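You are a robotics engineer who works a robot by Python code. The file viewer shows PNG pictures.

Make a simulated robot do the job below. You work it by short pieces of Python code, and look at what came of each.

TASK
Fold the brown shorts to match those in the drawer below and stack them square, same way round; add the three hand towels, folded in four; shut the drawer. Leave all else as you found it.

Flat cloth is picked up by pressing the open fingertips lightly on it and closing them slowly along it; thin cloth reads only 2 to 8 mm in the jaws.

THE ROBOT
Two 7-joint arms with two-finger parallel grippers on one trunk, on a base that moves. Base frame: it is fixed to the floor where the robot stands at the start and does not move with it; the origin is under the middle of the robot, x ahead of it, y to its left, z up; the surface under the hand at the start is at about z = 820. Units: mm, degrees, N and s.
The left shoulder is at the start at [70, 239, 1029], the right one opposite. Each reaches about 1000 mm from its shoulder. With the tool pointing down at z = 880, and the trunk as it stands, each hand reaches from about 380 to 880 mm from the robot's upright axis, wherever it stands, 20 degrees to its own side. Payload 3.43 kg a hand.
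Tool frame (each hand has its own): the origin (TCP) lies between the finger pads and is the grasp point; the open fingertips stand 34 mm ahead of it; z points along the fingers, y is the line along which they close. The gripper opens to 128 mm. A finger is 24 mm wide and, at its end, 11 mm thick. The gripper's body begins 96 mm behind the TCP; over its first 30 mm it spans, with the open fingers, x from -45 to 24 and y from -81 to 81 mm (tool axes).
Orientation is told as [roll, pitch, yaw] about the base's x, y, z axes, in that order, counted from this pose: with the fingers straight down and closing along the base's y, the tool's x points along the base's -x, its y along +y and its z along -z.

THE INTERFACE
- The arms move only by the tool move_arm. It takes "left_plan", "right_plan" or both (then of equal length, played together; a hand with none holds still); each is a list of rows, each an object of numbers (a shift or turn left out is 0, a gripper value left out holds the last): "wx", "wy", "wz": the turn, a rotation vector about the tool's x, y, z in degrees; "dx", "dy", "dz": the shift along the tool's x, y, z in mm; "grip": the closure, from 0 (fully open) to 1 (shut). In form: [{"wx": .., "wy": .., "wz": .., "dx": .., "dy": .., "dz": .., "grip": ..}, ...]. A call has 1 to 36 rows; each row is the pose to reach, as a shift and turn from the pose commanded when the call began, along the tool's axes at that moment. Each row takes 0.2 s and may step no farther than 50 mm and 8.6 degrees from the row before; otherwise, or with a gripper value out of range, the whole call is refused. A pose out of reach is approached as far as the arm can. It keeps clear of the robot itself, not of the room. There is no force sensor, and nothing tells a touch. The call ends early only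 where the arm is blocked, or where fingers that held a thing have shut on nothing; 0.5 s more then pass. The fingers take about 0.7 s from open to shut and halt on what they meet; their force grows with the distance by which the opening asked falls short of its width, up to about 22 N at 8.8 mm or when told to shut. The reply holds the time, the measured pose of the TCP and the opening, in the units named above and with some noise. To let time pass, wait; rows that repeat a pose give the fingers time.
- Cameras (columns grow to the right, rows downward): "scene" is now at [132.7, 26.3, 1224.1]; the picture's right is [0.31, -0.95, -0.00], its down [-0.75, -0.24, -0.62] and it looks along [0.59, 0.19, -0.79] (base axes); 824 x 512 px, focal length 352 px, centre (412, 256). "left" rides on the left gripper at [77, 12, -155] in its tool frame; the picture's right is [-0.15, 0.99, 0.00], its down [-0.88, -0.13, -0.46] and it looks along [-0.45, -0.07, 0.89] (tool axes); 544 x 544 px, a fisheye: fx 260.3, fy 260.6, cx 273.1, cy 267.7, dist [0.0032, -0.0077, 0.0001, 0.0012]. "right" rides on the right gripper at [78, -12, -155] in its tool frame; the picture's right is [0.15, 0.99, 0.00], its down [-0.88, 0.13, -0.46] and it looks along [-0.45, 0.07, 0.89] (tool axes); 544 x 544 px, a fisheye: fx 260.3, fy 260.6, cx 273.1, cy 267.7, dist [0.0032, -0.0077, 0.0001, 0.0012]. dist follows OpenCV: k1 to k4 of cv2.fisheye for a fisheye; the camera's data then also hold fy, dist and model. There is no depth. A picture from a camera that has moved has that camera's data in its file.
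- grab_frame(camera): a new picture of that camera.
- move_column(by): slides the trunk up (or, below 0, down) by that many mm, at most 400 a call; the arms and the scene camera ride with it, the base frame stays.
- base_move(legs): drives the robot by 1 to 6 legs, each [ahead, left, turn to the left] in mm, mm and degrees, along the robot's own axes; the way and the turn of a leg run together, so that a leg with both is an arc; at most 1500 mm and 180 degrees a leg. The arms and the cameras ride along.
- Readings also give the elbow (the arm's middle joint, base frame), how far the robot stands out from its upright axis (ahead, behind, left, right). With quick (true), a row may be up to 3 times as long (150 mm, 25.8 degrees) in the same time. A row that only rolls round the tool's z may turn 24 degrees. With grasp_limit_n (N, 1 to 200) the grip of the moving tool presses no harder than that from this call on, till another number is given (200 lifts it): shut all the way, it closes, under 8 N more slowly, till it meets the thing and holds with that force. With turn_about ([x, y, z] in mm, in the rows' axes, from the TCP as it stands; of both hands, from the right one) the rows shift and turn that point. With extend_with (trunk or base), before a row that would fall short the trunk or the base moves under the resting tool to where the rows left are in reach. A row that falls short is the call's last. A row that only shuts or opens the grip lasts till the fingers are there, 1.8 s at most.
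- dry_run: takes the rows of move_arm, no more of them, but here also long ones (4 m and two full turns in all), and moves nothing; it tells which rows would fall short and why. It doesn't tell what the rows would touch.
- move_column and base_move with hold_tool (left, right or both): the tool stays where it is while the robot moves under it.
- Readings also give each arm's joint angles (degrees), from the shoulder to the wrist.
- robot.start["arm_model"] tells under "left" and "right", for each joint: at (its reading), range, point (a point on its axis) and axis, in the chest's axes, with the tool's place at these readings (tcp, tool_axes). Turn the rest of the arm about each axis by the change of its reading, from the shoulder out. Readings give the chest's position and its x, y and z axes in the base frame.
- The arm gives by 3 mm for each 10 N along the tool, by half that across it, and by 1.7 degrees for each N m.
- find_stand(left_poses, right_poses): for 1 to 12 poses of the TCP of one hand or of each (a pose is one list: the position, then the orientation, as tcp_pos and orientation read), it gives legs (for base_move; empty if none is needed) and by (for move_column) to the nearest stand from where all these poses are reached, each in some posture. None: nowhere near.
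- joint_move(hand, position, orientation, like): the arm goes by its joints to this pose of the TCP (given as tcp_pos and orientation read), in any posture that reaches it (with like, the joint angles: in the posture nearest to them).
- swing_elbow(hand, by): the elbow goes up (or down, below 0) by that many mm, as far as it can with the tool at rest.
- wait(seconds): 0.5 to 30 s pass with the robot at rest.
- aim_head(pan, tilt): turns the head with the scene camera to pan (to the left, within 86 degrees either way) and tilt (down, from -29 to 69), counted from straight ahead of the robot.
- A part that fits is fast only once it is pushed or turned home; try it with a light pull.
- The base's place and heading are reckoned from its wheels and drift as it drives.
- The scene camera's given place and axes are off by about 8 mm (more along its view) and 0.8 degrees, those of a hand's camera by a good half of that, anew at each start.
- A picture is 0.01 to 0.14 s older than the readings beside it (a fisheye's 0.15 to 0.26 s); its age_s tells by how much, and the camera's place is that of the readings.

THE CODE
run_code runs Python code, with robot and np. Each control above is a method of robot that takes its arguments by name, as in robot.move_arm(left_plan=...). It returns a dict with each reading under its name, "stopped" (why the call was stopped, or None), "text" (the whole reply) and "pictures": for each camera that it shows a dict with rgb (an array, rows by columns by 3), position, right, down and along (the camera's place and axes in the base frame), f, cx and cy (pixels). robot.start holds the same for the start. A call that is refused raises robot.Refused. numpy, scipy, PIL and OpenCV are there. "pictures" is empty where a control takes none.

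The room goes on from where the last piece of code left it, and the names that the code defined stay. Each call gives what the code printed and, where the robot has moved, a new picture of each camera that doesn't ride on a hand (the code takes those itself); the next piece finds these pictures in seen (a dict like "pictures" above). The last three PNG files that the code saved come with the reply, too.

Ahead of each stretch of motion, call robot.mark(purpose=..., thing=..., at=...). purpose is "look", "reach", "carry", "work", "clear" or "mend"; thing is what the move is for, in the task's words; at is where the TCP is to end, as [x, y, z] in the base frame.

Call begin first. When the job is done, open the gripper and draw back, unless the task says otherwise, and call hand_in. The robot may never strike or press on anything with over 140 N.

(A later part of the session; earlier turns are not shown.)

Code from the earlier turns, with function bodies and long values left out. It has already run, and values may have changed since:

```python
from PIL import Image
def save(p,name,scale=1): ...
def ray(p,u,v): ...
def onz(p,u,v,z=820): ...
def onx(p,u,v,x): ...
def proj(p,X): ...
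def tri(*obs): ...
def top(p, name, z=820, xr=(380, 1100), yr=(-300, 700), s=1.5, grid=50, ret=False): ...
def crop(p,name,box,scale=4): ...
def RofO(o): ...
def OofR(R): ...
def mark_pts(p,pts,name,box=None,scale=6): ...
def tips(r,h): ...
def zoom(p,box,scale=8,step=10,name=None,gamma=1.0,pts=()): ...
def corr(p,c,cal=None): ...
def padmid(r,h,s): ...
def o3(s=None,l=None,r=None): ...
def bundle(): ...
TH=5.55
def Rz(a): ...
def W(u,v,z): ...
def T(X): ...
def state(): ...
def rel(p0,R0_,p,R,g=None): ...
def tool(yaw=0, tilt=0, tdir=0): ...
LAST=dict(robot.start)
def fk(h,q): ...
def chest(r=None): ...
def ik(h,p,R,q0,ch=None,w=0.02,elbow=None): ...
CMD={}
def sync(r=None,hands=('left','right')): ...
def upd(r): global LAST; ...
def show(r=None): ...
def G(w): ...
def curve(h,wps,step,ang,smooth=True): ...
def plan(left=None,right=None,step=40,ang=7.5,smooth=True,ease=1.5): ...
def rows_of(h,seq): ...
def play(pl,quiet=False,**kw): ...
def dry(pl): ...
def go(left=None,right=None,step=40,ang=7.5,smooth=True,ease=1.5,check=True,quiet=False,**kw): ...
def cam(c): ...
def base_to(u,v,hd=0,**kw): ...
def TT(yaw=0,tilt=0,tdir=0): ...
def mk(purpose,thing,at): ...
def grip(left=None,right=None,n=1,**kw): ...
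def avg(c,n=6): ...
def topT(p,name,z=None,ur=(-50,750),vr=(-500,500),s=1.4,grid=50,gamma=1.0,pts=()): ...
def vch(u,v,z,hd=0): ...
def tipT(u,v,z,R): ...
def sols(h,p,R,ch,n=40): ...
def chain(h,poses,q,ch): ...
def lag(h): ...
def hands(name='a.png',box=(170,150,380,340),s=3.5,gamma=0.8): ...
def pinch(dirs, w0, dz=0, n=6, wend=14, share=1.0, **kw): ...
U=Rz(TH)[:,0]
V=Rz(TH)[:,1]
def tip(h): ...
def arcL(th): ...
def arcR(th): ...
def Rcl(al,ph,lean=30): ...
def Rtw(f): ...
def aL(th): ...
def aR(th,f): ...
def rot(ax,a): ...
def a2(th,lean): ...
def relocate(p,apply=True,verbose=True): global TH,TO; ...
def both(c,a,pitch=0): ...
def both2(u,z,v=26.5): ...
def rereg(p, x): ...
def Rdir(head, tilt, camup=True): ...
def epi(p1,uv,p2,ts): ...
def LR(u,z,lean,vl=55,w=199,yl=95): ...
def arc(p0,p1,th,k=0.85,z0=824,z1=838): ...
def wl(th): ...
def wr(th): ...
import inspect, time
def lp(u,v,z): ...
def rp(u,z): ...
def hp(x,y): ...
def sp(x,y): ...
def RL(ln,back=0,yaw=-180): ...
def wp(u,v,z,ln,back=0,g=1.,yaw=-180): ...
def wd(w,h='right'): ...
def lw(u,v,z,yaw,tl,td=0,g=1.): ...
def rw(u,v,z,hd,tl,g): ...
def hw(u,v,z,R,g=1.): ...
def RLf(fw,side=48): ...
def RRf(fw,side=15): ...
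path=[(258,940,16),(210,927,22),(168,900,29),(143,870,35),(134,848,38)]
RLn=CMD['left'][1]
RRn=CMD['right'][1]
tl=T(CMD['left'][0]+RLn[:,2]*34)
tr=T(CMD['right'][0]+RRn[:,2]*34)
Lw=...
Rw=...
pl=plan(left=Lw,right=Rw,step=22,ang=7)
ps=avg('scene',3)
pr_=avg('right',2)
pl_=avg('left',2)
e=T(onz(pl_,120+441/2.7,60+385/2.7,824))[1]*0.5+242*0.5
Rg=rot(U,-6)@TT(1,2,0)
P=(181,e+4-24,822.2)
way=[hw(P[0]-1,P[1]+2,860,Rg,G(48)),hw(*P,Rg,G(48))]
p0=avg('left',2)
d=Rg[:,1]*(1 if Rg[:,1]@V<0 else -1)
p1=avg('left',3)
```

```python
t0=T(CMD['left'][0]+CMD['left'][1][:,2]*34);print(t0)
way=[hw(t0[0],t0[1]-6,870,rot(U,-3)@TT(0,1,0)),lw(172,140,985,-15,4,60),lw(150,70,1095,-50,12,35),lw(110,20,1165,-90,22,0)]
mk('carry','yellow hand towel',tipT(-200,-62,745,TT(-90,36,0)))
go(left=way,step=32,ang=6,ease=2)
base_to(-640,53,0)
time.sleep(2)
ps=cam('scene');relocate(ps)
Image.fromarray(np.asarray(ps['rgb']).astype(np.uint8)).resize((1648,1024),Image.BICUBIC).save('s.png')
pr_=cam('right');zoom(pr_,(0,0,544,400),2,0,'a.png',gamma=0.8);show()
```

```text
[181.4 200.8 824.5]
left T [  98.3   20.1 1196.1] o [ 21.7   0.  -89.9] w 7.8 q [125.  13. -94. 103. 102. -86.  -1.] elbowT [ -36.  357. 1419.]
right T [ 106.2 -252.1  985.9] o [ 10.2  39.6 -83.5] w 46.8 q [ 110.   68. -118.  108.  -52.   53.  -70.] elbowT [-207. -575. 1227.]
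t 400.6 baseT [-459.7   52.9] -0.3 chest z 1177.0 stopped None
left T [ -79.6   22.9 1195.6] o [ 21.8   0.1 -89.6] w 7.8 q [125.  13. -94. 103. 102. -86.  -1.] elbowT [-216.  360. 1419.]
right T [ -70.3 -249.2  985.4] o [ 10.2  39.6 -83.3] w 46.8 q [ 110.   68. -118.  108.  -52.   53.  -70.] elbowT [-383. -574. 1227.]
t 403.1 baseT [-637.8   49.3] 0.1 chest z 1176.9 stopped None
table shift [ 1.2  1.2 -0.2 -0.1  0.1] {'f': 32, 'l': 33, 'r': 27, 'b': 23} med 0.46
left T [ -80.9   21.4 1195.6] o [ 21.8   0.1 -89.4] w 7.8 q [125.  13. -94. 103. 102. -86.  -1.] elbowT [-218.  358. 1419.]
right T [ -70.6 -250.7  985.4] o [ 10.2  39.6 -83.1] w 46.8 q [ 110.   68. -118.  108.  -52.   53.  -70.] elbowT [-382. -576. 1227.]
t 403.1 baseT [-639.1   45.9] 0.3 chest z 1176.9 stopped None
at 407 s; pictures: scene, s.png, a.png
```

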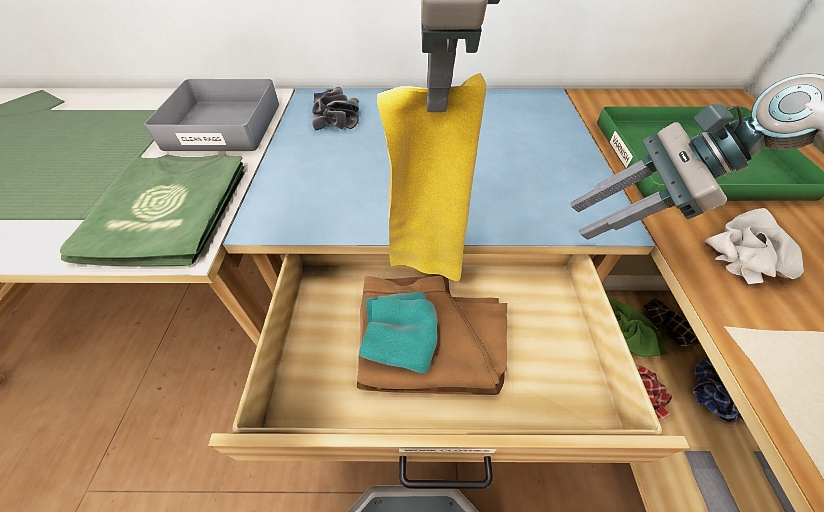

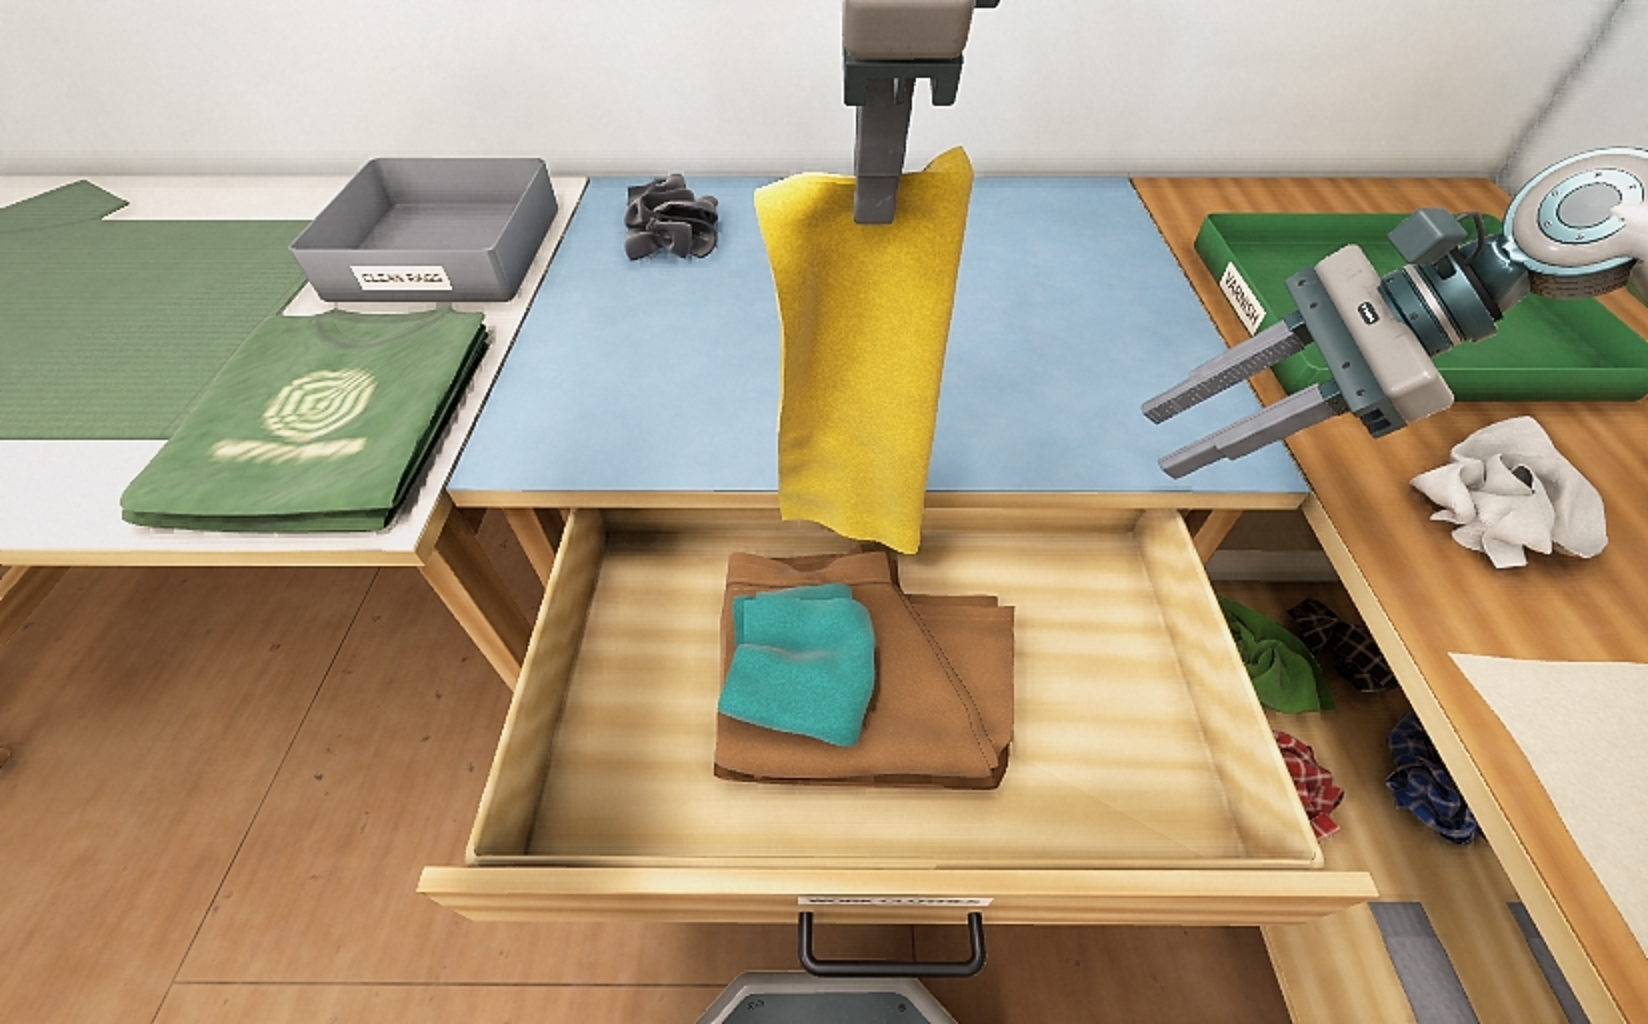

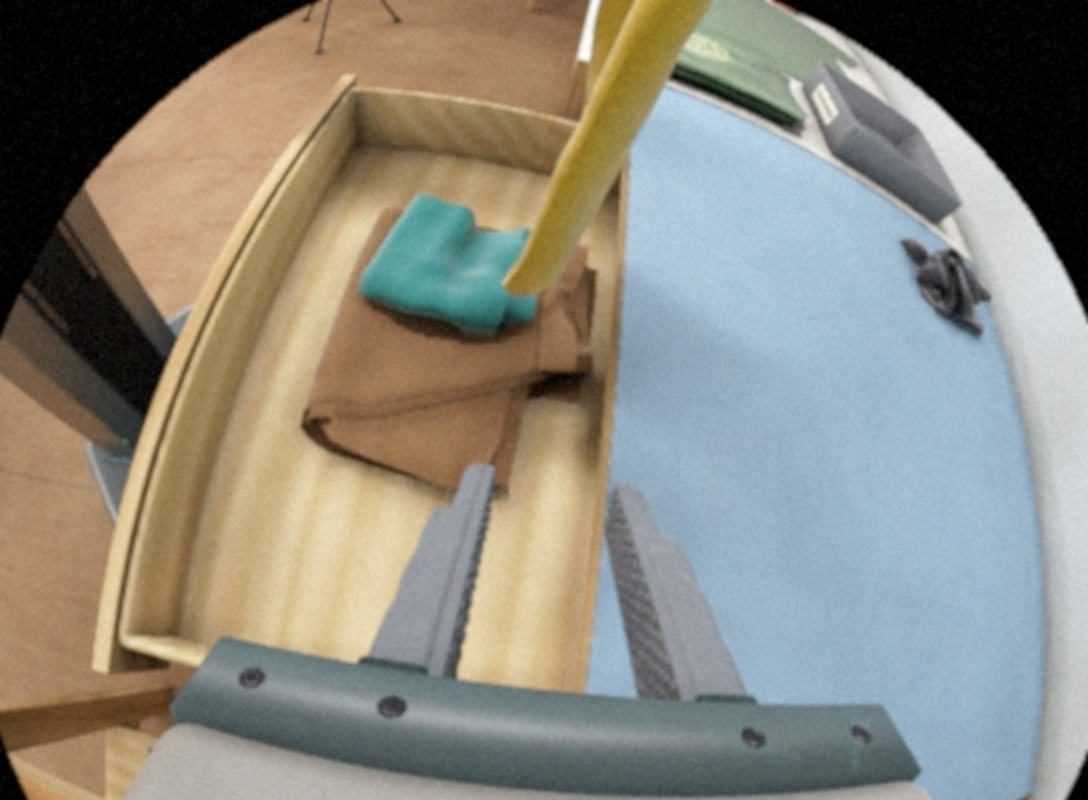

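```python
ps=cam('scene');pr_=cam('right');tp=T(CMD['left'][0]+CMD['left'][1][:,2]*34)
X,e=tri((ps,457,276.5),(pr_,258,145));print(T(X),e,T(X)-tp)
for q in [(390.5,260),(425,271),(457,276.5)]:
    o,d=ray(ps,*q);o=T(o);d=Rz(TH).T@d;print([(o+d*(u-o[0])/d[0]-tp).round() for u in(tp[0]-25,tp[0]-5,tp[0]+15)])
vc=-70
w1=[lw(-170,-30,1110,-90,18,0),lw(-262,vc,1045,-90,12,0),lw(-252,vc,1018,-90,10,0),lw(-205,vc,990,-90,10,0),lw(-150,vc,945,-90,10,0),lw(-100,vc,895,-90,12,0),lw(-72,vc,858,-90,14,0)]
w2=[lw(-88,vc,835,-90,17,0),lw(-127,vc,820,-90,22,0),lw(-166,vc,795,-90,29,0),lw(-192,vc,765,-90,35,0),lw(-203,vc,742,-90,38,0)]
print([wd(w,'left') for w in w1+w2],dry(plan(left=w1+w2,step=45)))
```

```text
[-91.2 -33.1 835.9] [3.7, 3.7] [ -22.9  -54.8 -328.1]
[array([ -25.,   68., -281.]), array([  -5.,   70., -306.]), array([  15.,   72., -330.])]
[array([ -25.,    5., -314.]), array([  -5.,    4., -340.]), array([  15.,    3., -366.])]
[array([ -25.,  -57., -331.]), array([  -5.,  -61., -358.]), array([  15.,  -65., -385.])]
[477, 449, 454, 480, 514, 546, 564, 546, 508, 477, 469, 474] True
at 409 s; pictures: scene
```

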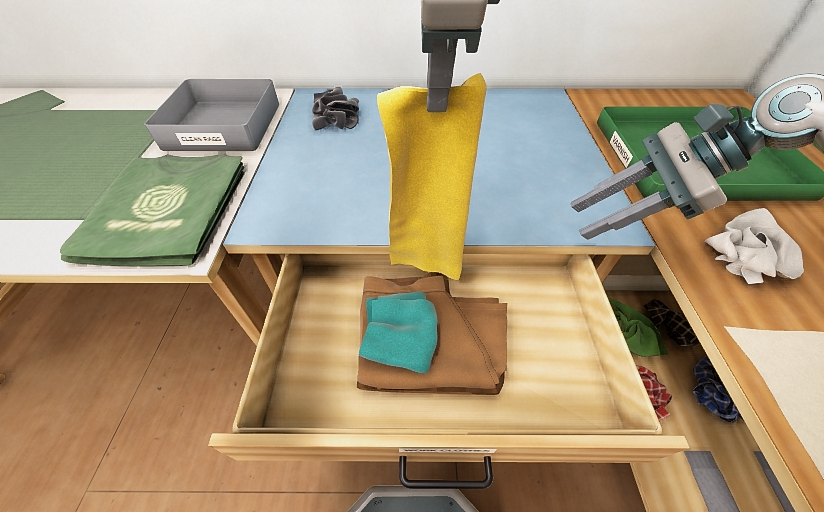

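```python
vc=-75
w1=[lw(-170,-45,1125,-85,18,0),lw(-256,vc,1068,-79,12,0),lw(-246,vc,1036,-80,10,0),lw(-200,vc,1005,-85,10,0),lw(-148,vc,958,-89,10,0),lw(-100,vc,905,-90,12,0),lw(-72,vc,868,-90,14,0)]
mk('carry','yellow hand towel',w1[-1][0])
pl=plan(left=w1[:2],step=26,ang=5,ease=2);play(pl,quiet=True)
time.sleep(1.5)
ps=cam('scene');pr_=cam('right')
zoom(ps,(340,130,560,420),3.6,20,'b.png',gamma=0.8);zoom(pr_,(100,40,340,280),4,20,'a.png',gamma=0.8)
```

```text
at 415 s; pictures: scene, b.png, a.png
```

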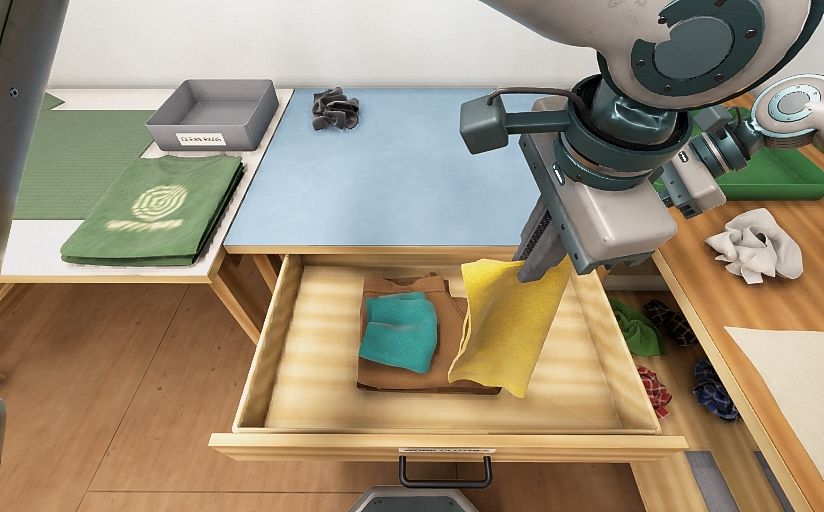

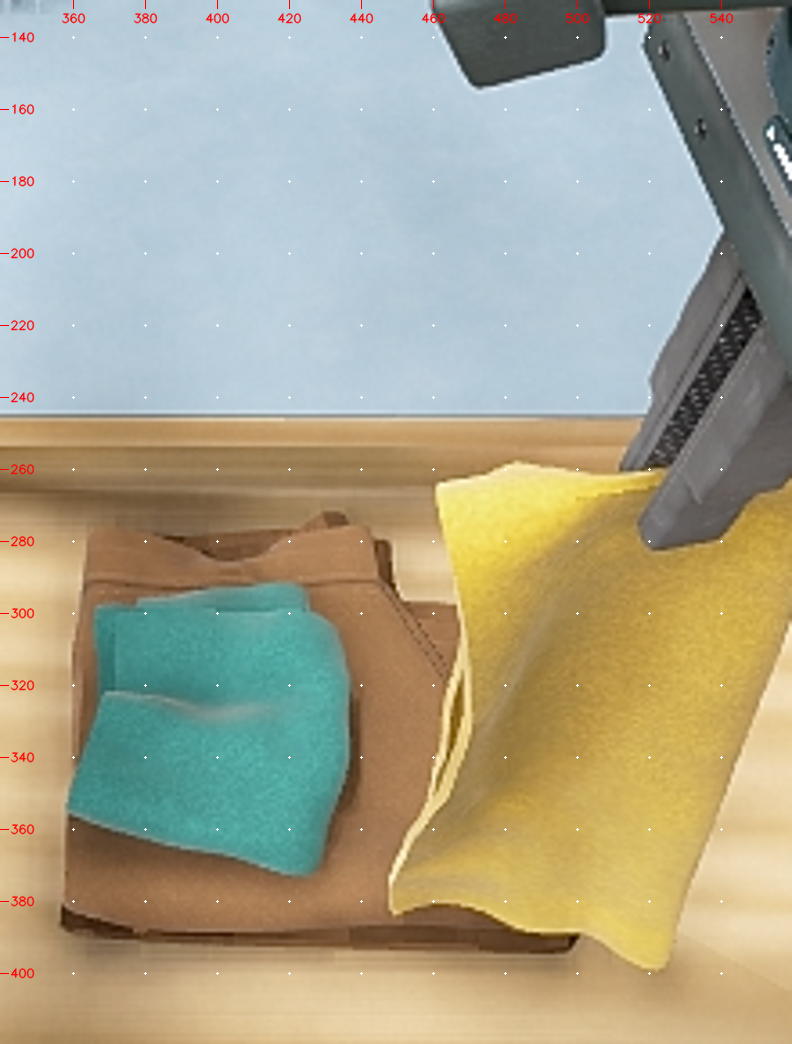

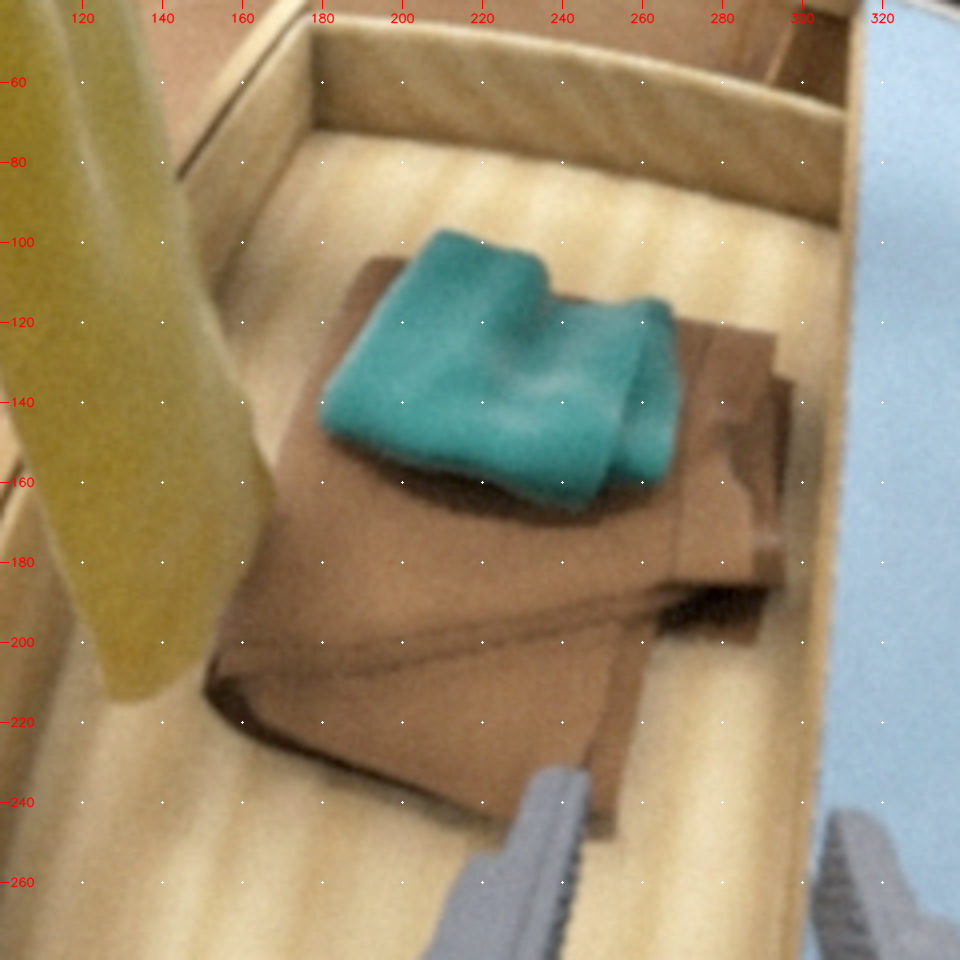

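```python
X,e=tri((ps,523,398),(pr_,131,214));print(T(X),e);print(T(onz(ps,449,383,745)),T(onz(ps,468,381,745)))
vc=-72
w1b=[lw(-238,vc,1040,-77,10,0),lw(-196,vc,1006,-83,10,0),lw(-146,vc,958,-88,10,0),lw(-98,vc,905,-90,12,0),lw(-70,vc,868,-90,14,0)]
go(left=w1b,step=18,ang=5,ease=2)
ps=avg('scene',2);pr_=avg('right',2);pl_=avg('left',2)
zoom(ps,(340,200,580,420),4.4,20,'b.png',gamma=0.8);Image.fromarray(np.hstack([zoom(pr_,(100,40,340,280),3.6,20,gamma=0.8),zoom(pl_,(60,100,340,340),3.6,20,gamma=0.8)])).save('a.png')
```

```text
[-284.6 -143.2  735.6] [4.8, 4.8]
[-265.2  -16.5  745. ] [-261.4  -50.9  745. ]
left T [-78.3 -72.4 901.6] o [ 13.9   0.1 -89.8] w 7.8 q [ 103.   -3. -112.   97.   86.  -68.   10.] elbowT [-148.  243. 1262.]
right T [ -71.4 -250.9  985.9] o [ 10.2  39.6 -83. ] w 46.8 q [ 110.   68. -118.  108.  -52.   53.  -70.] elbowT [-383. -576. 1227.]
t 419.9 baseT [-639.    45.9] 0.3 chest z 1177.0 stopped None
at 420 s; pictures: scene, b.png, a.png
```

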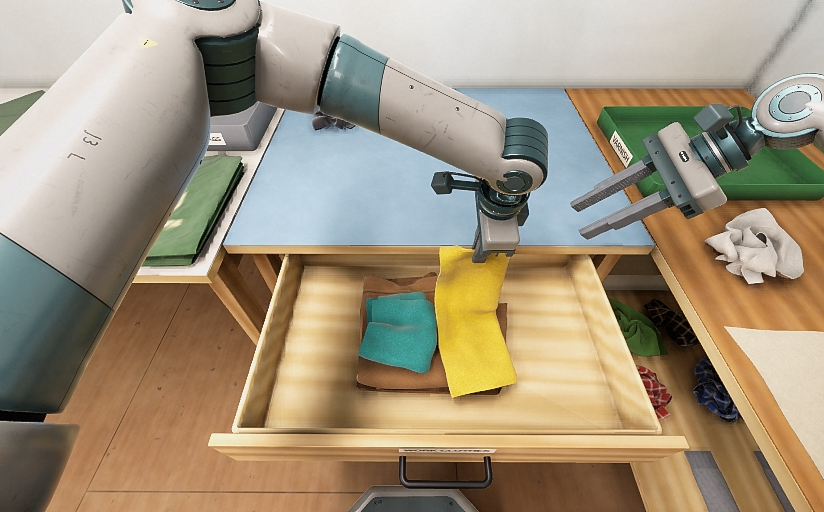

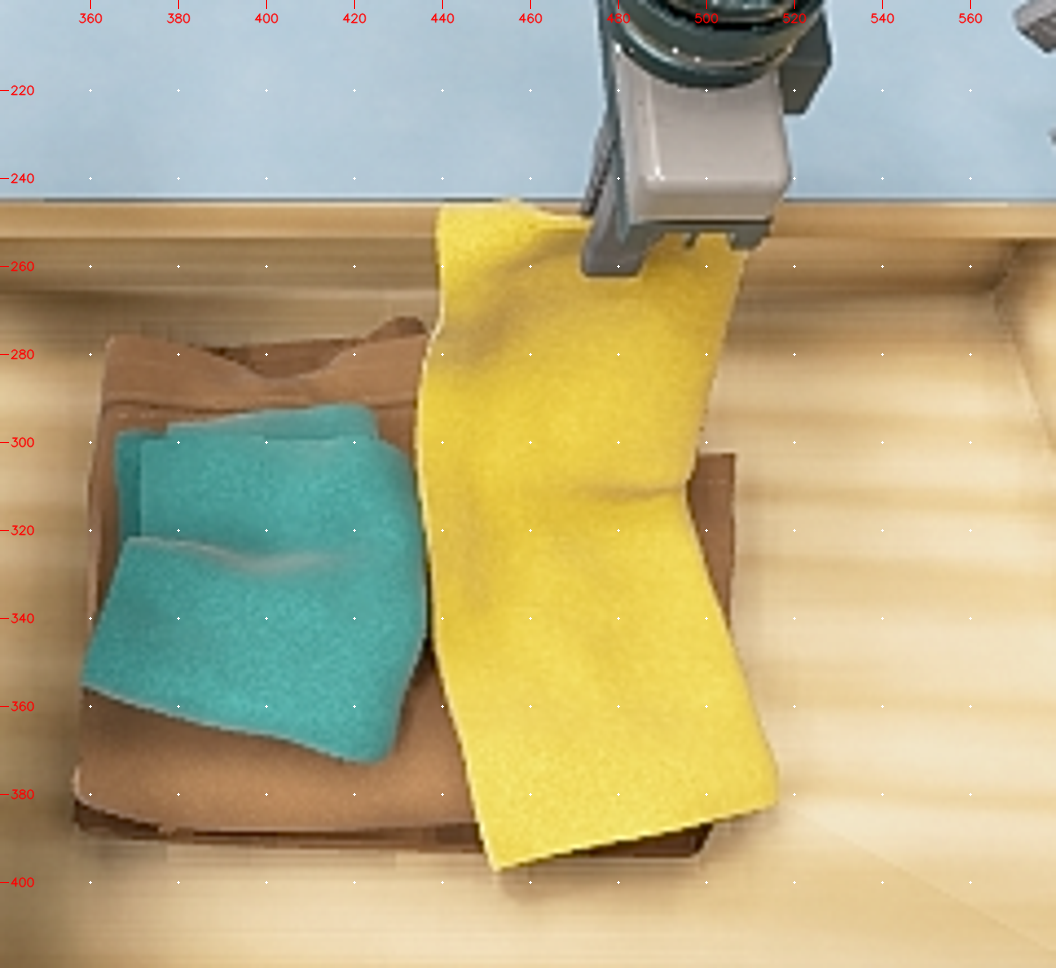

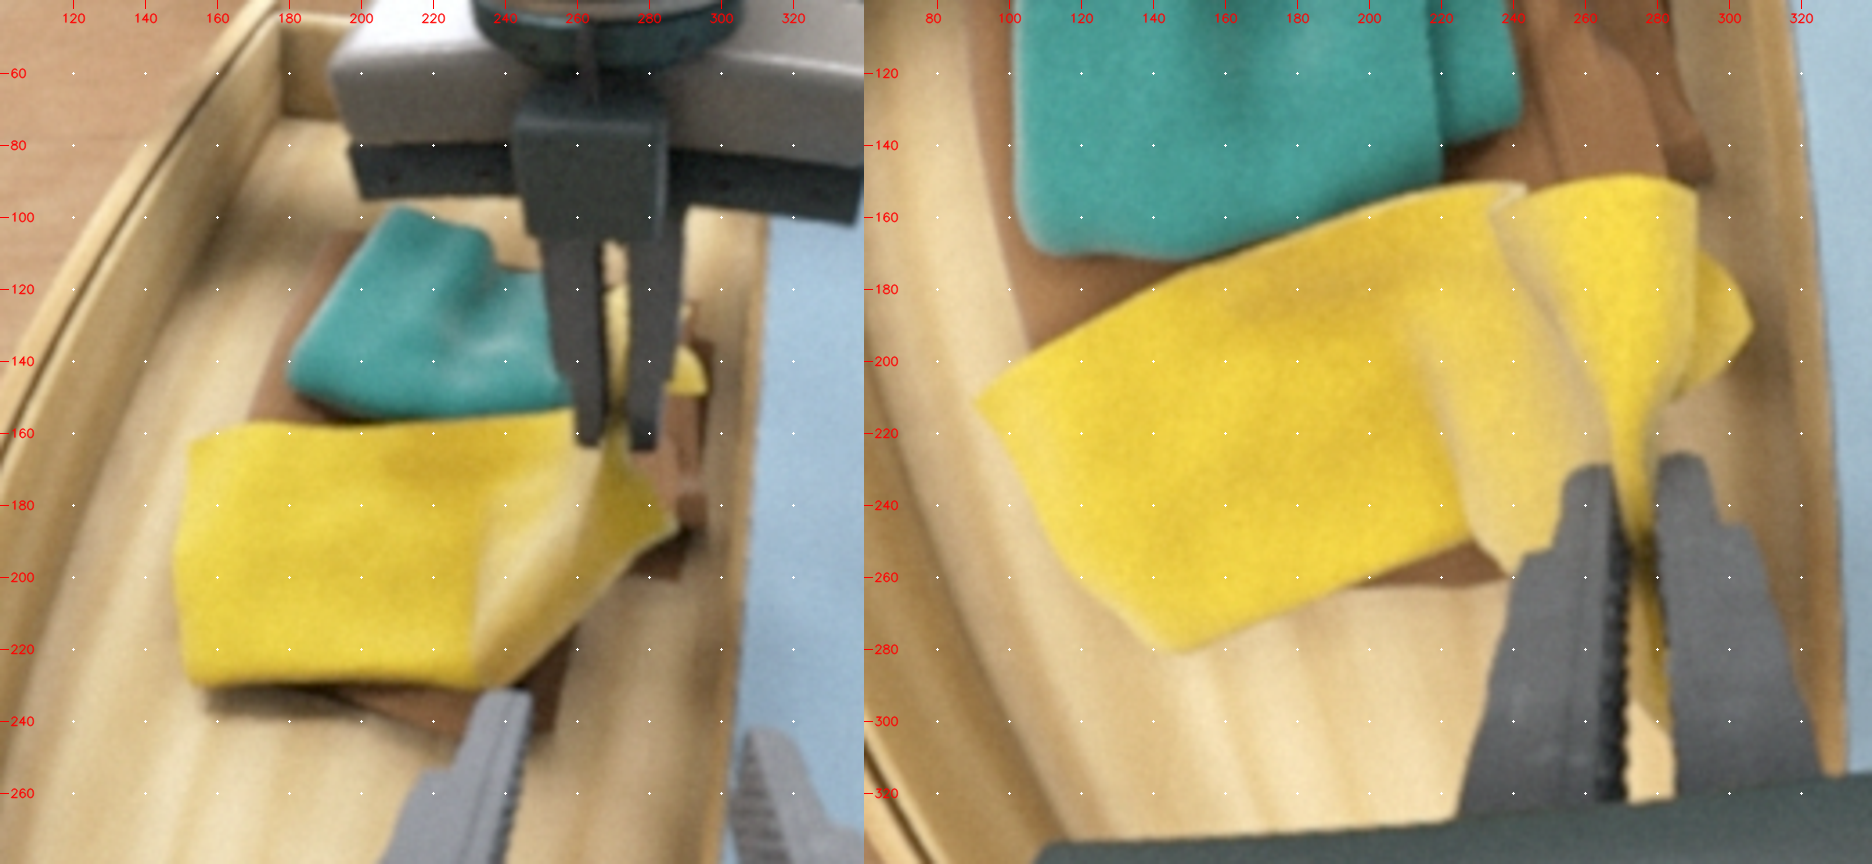

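```python
print([T(onz(ps,*q,712)) for q in [(452,397),(516,382)]])
w=[lw(-48,-76,895,-95,14,0),lw(-18,-78,910,-99,14,0)]
go(left=w,step=12,ang=4,ease=1.5)
ps=avg('scene',2);pr_=avg('right',2);pl_=avg('left',2)
topT(ps,'t.png',z=712,ur=(-320,0),vr=(-220,200),s=2.8,gamma=0.8);Image.fromarray(np.hstack([zoom(pr_,(100,40,340,280),3.6,20,gamma=0.8),zoom(pl_,(60,100,340,340),3.6,20,gamma=0.8)])).save('a.png')
```

```text
[array([-278.7,  -23.6,  712. ]), array([-250.5, -146.2,  712. ])]
left T [-27.  -78.2 943.8] o [ 13.9   1.9 -98.7] w 7.8 q [ 105.   -2. -110.   88.   91.  -70.   -9.] elbowT [-152.  242. 1276.]
right T [ -71.4 -250.9  985.9] o [ 10.2  39.6 -83. ] w 46.8 q [ 110.   68. -118.  108.  -52.   53.  -70.] elbowT [-383. -576. 1227.]
t 422.3 baseT [-639.    45.9] 0.3 chest z 1176.8 stopped None
at 423 s; pictures: scene, t.png, a.png
```

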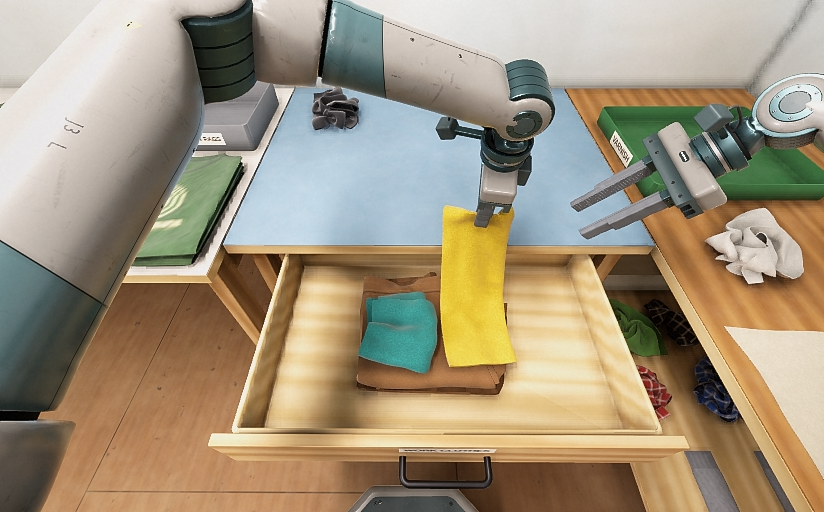

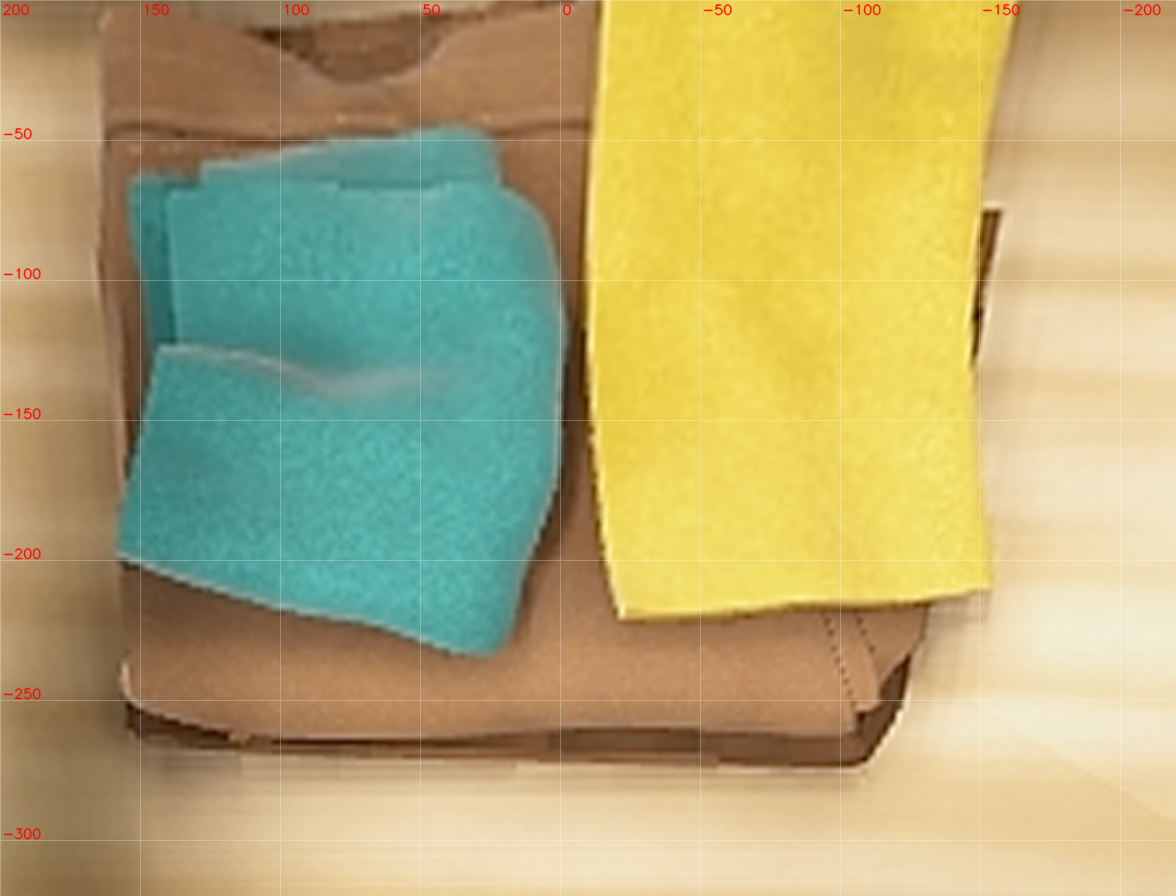

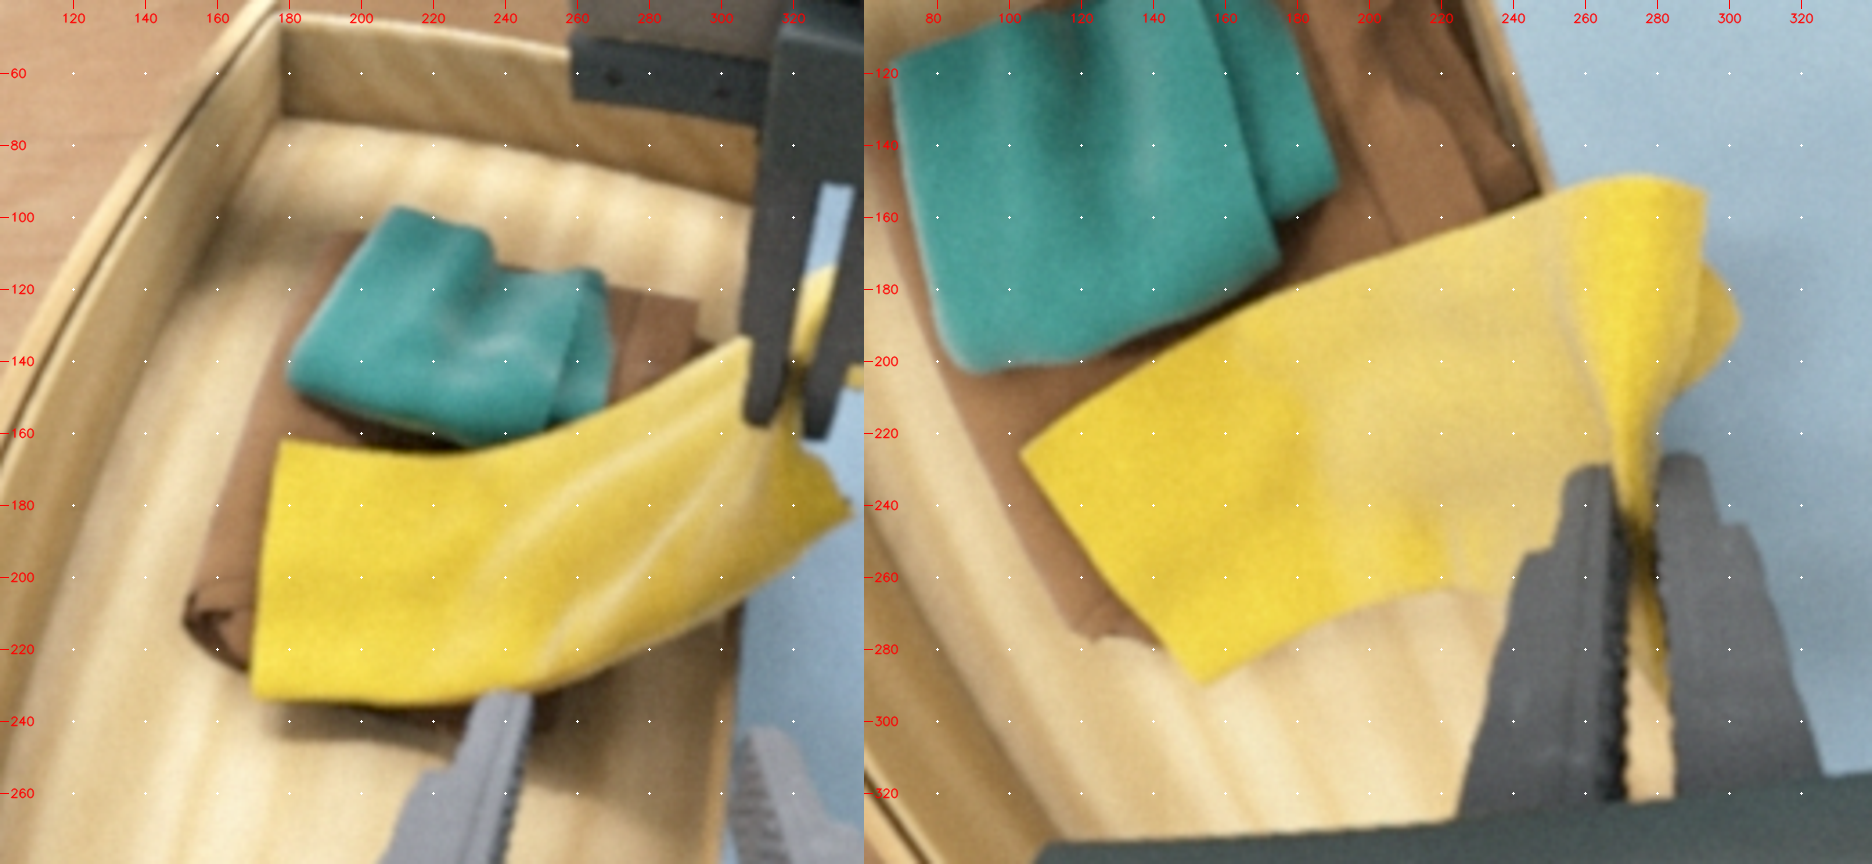

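```python
w2=[lw(-38,-76,868,-93,14,0),lw(-60,-77,846,-89,17,0),lw(-100,-80,832,-87,23,3),lw(-140,-82,806,-86,31,4),lw(-166,-84,772,-86,38,4),lw(-177,-85,742,-86,42,4)]
mk('work','yellow hand towel',w2[-1][0])
go(left=w2,step=16,ang=5,ease=2)
ps=avg('scene',2);pr_=avg('right',2);pl_=avg('left',2)
zoom(ps,(340,220,580,420),4.4,20,'b.png',gamma=0.8);Image.fromarray(np.hstack([zoom(pr_,(100,60,340,280),4,20,gamma=0.8),zoom(pl_,(160,120,400,340),4,20,gamma=0.8)])).save('a.png')
```

```text
left T [-200.1  -86.8  767.6] o [ 41.9  -0.2 -86. ] w 7.5 q [  81.  -17. -124.  111.   43.  -98.   53.] elbowT [-172.  140. 1099.]
right T [ -71.4 -250.8  985.8] o [ 10.2  39.5 -83. ] w 46.8 q [ 110.   68. -118.  108.  -51.   53.  -70.] elbowT [-382. -575. 1228.]
t 427.1 baseT [-639.    45.9] 0.3 chest z 1177.4 stopped None
at 427 s; pictures: scene, b.png, a.png
```

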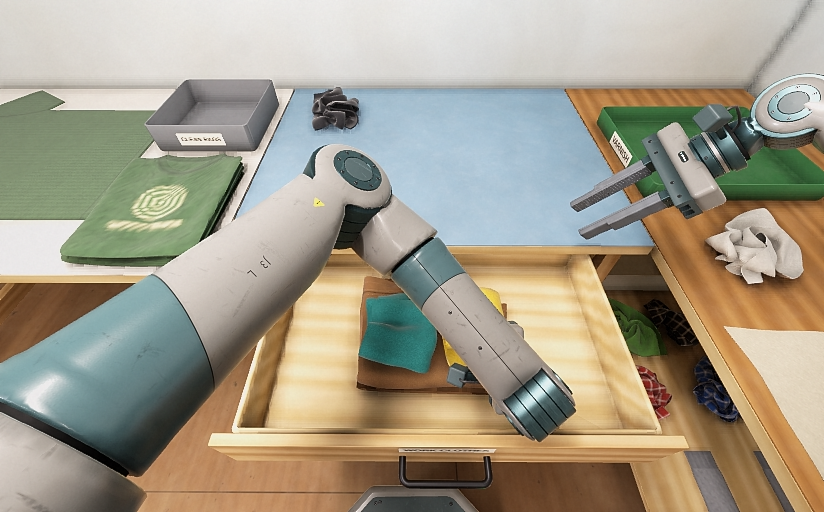

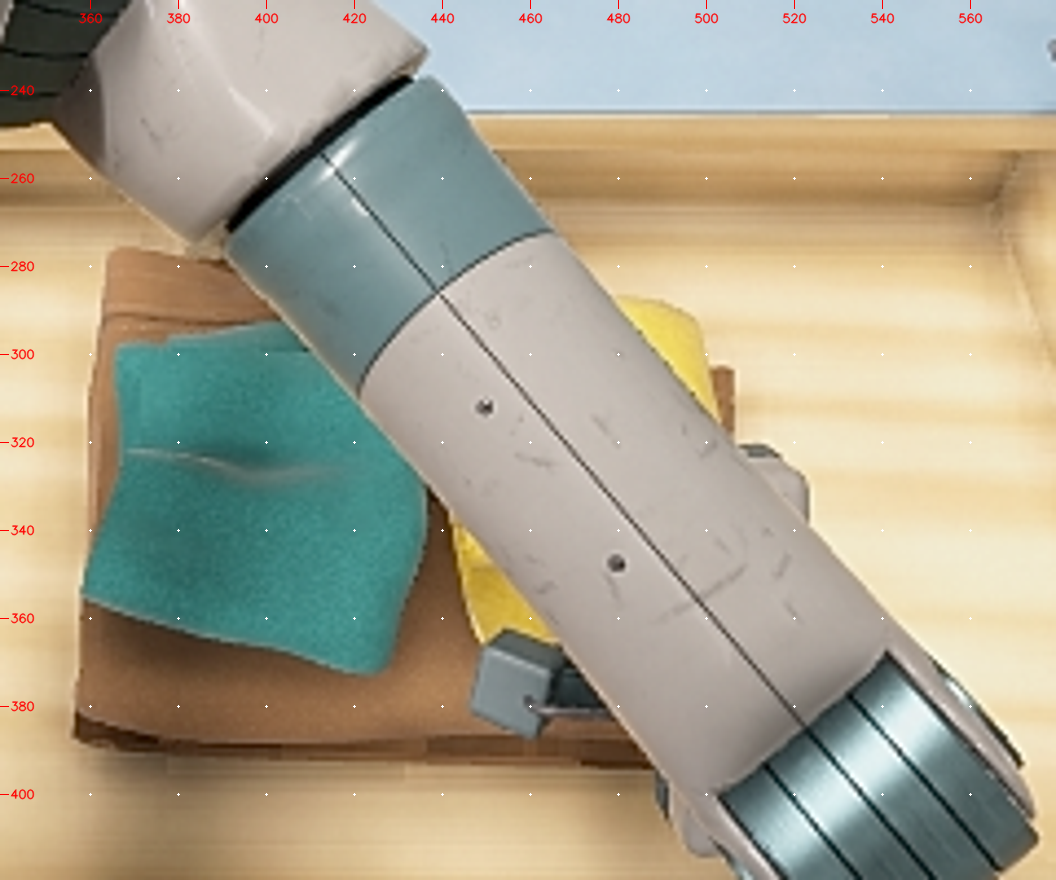

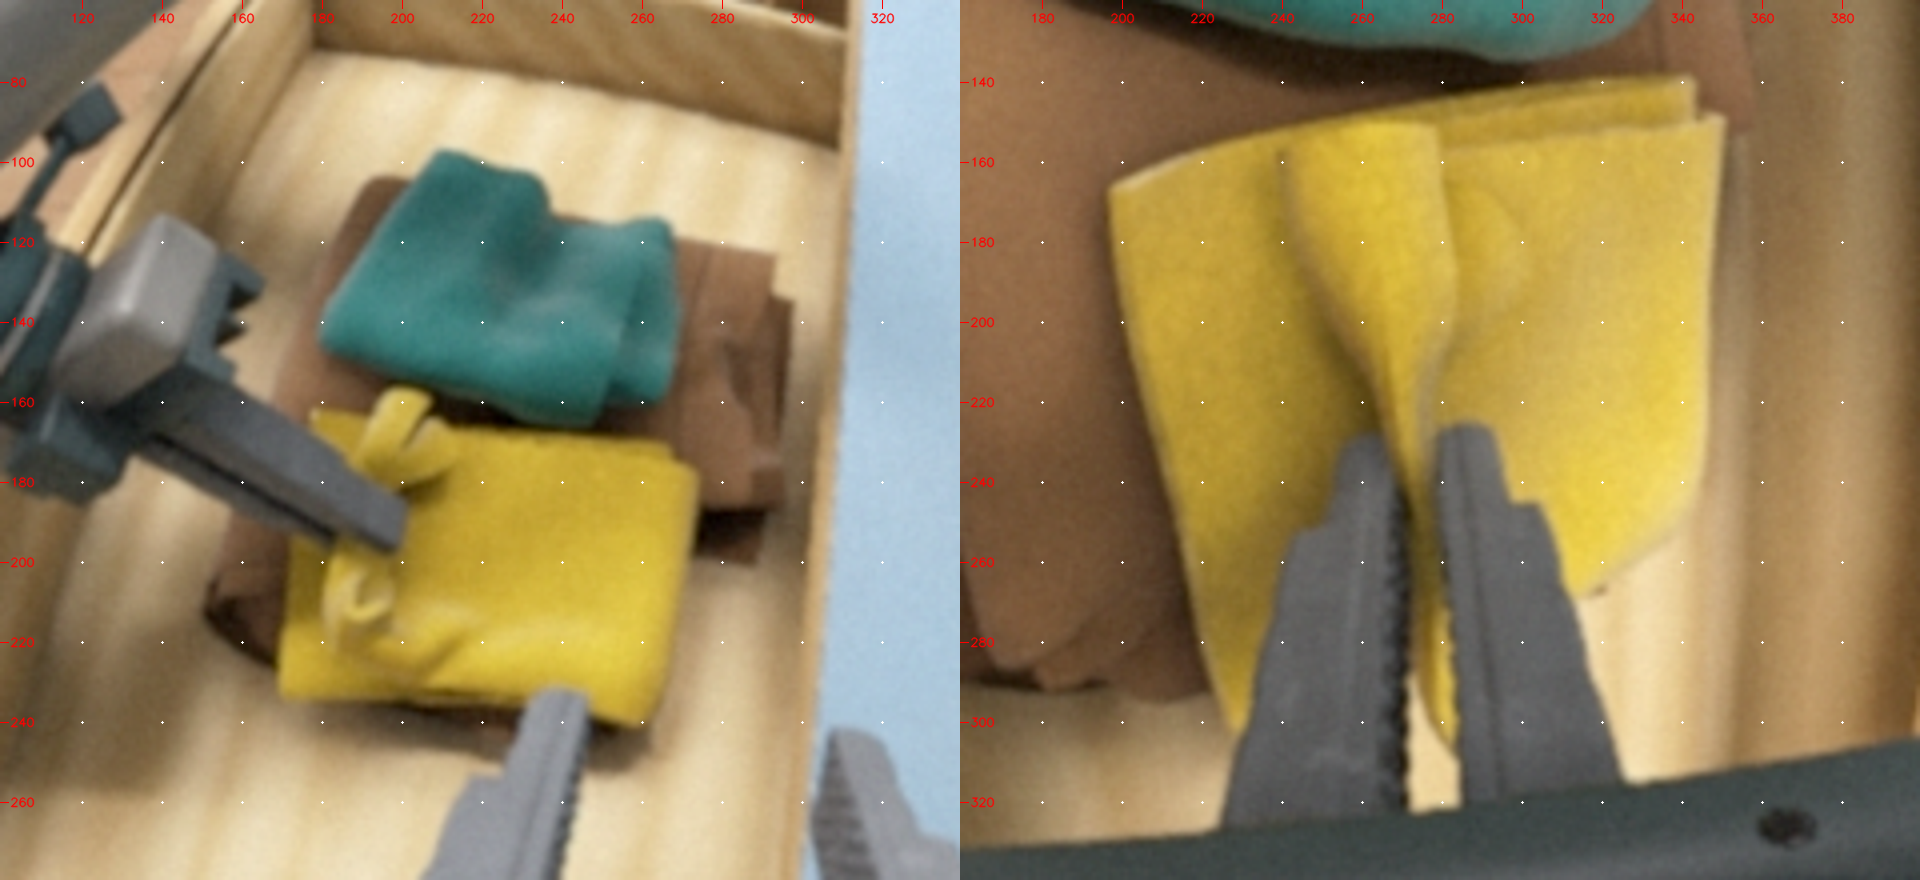

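```python
R=CMD['left'][1]
def wl(u,v,z,ln,back=0,g=1.,yaw=-180): R=rot(U,-ln)@rot(V,back)@TT(yaw,0,0);return (tipT(u,v,z,R),R,g)
way=[hw(-180,-85,744,R,G(28)),hw(-192,-86,749,R,G(38)),hw(-217,-88,763,R,G(42)),hw(-236,-88,795,TT(-88,38,4),G(42))]
mk('clear','yellow hand towel',way[-1][0])
pl=plan(left=way,step=14,ang=6)
pl['left']=[(CMD['left'][0],R,G(18))]+pl['left']
c0=CMD['left'];CMD['left']=pl['left'][-1]
w3=[lw(-215,10,835,-115,28,-25,G(40)),lw(-165,140,830,-155,32,-70,G(36)),wl(-140,200,775,46,0,G(34))]
p2=plan(left=w3,step=40,ang=7.5);CMD['left']=c0
print([wd(w,'left') for w in way+w3],dry({'left':pl['left']+p2['left']}))
play(pl,quiet=True)
pr_=avg('right',2);zoom(pr_,(130,80,310,270),5,20,'a.png',gamma=0.8)
```

```text
[504, 498, 483, 461, 349, 382, 502] True
at 434 s; pictures: scene, a.png
```

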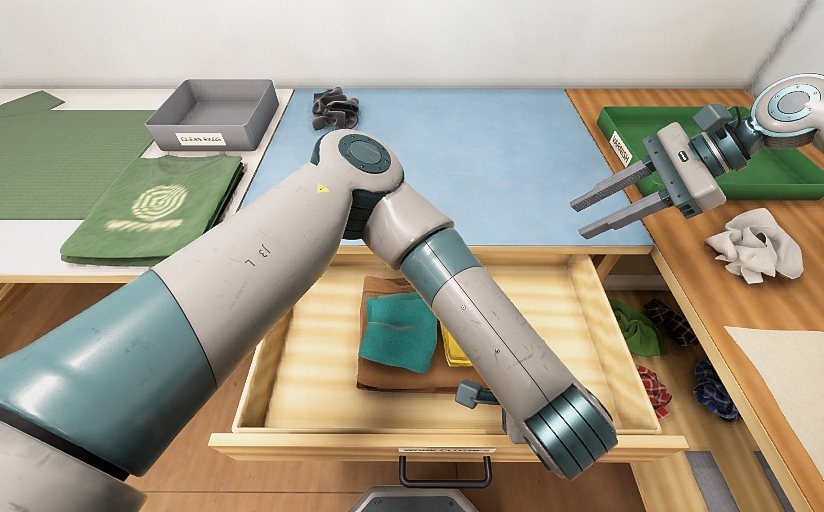

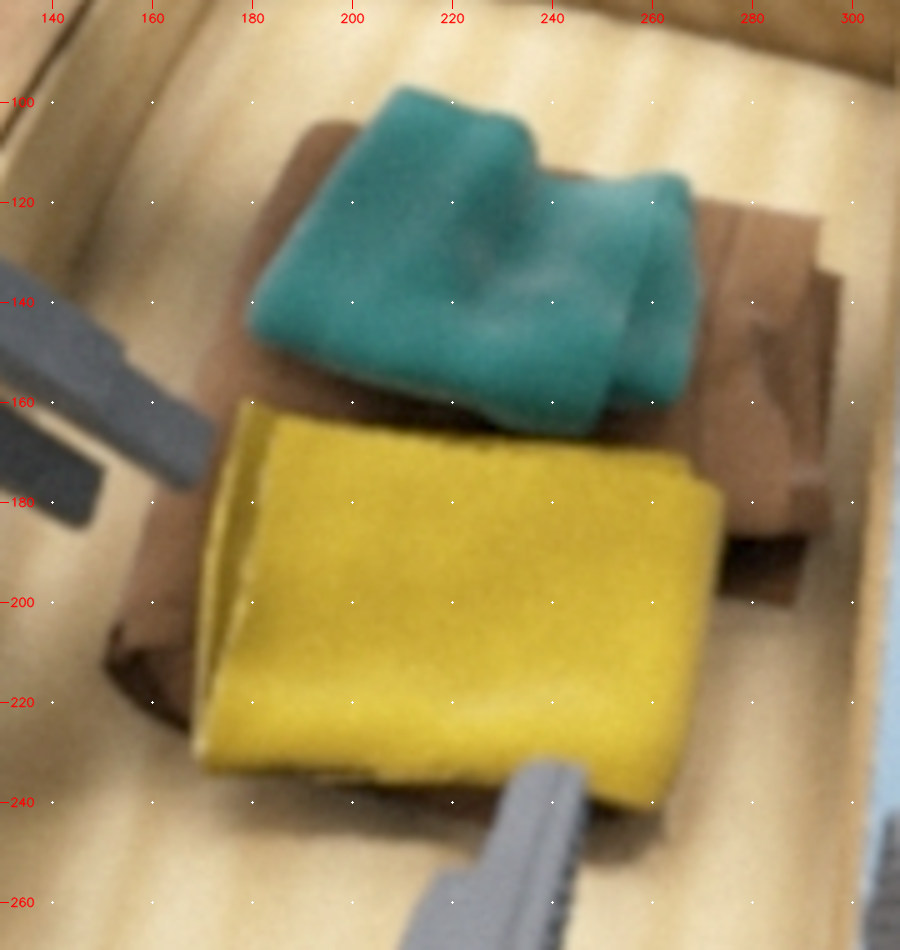

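```python
mk('mend','teal hand towel',w3[-1][0])
go(left=w3,step=40,ang=7.5)
ps=avg('scene',4);pr_=avg('right',4);pl_=avg('left',4)
zoom(ps,(340,260,540,410),6,10,'b.png',gamma=0.8);zoom(pl_,(200,110,440,340),4.6,10,'a.png',gamma=0.7)
```

```text
left T [-140.1  223.7  799.1] o [  46.2    0.2 -180.1] w 33.5 q [  83.   57. -117.  112.  121.  -28. -156.] elbowT [-314.  633. 1132.]
right T [ -71.4 -250.2  986. ] o [ 10.2  39.5 -83. ] w 46.8 q [ 111.   68. -118.  107.  -51.   53.  -71.] elbowT [-382. -575. 1229.]
t 439.0 baseT [-639.    45.9] 0.3 chest z 1178.0 stopped None
at 439 s; pictures: scene, b.png, a.png
```

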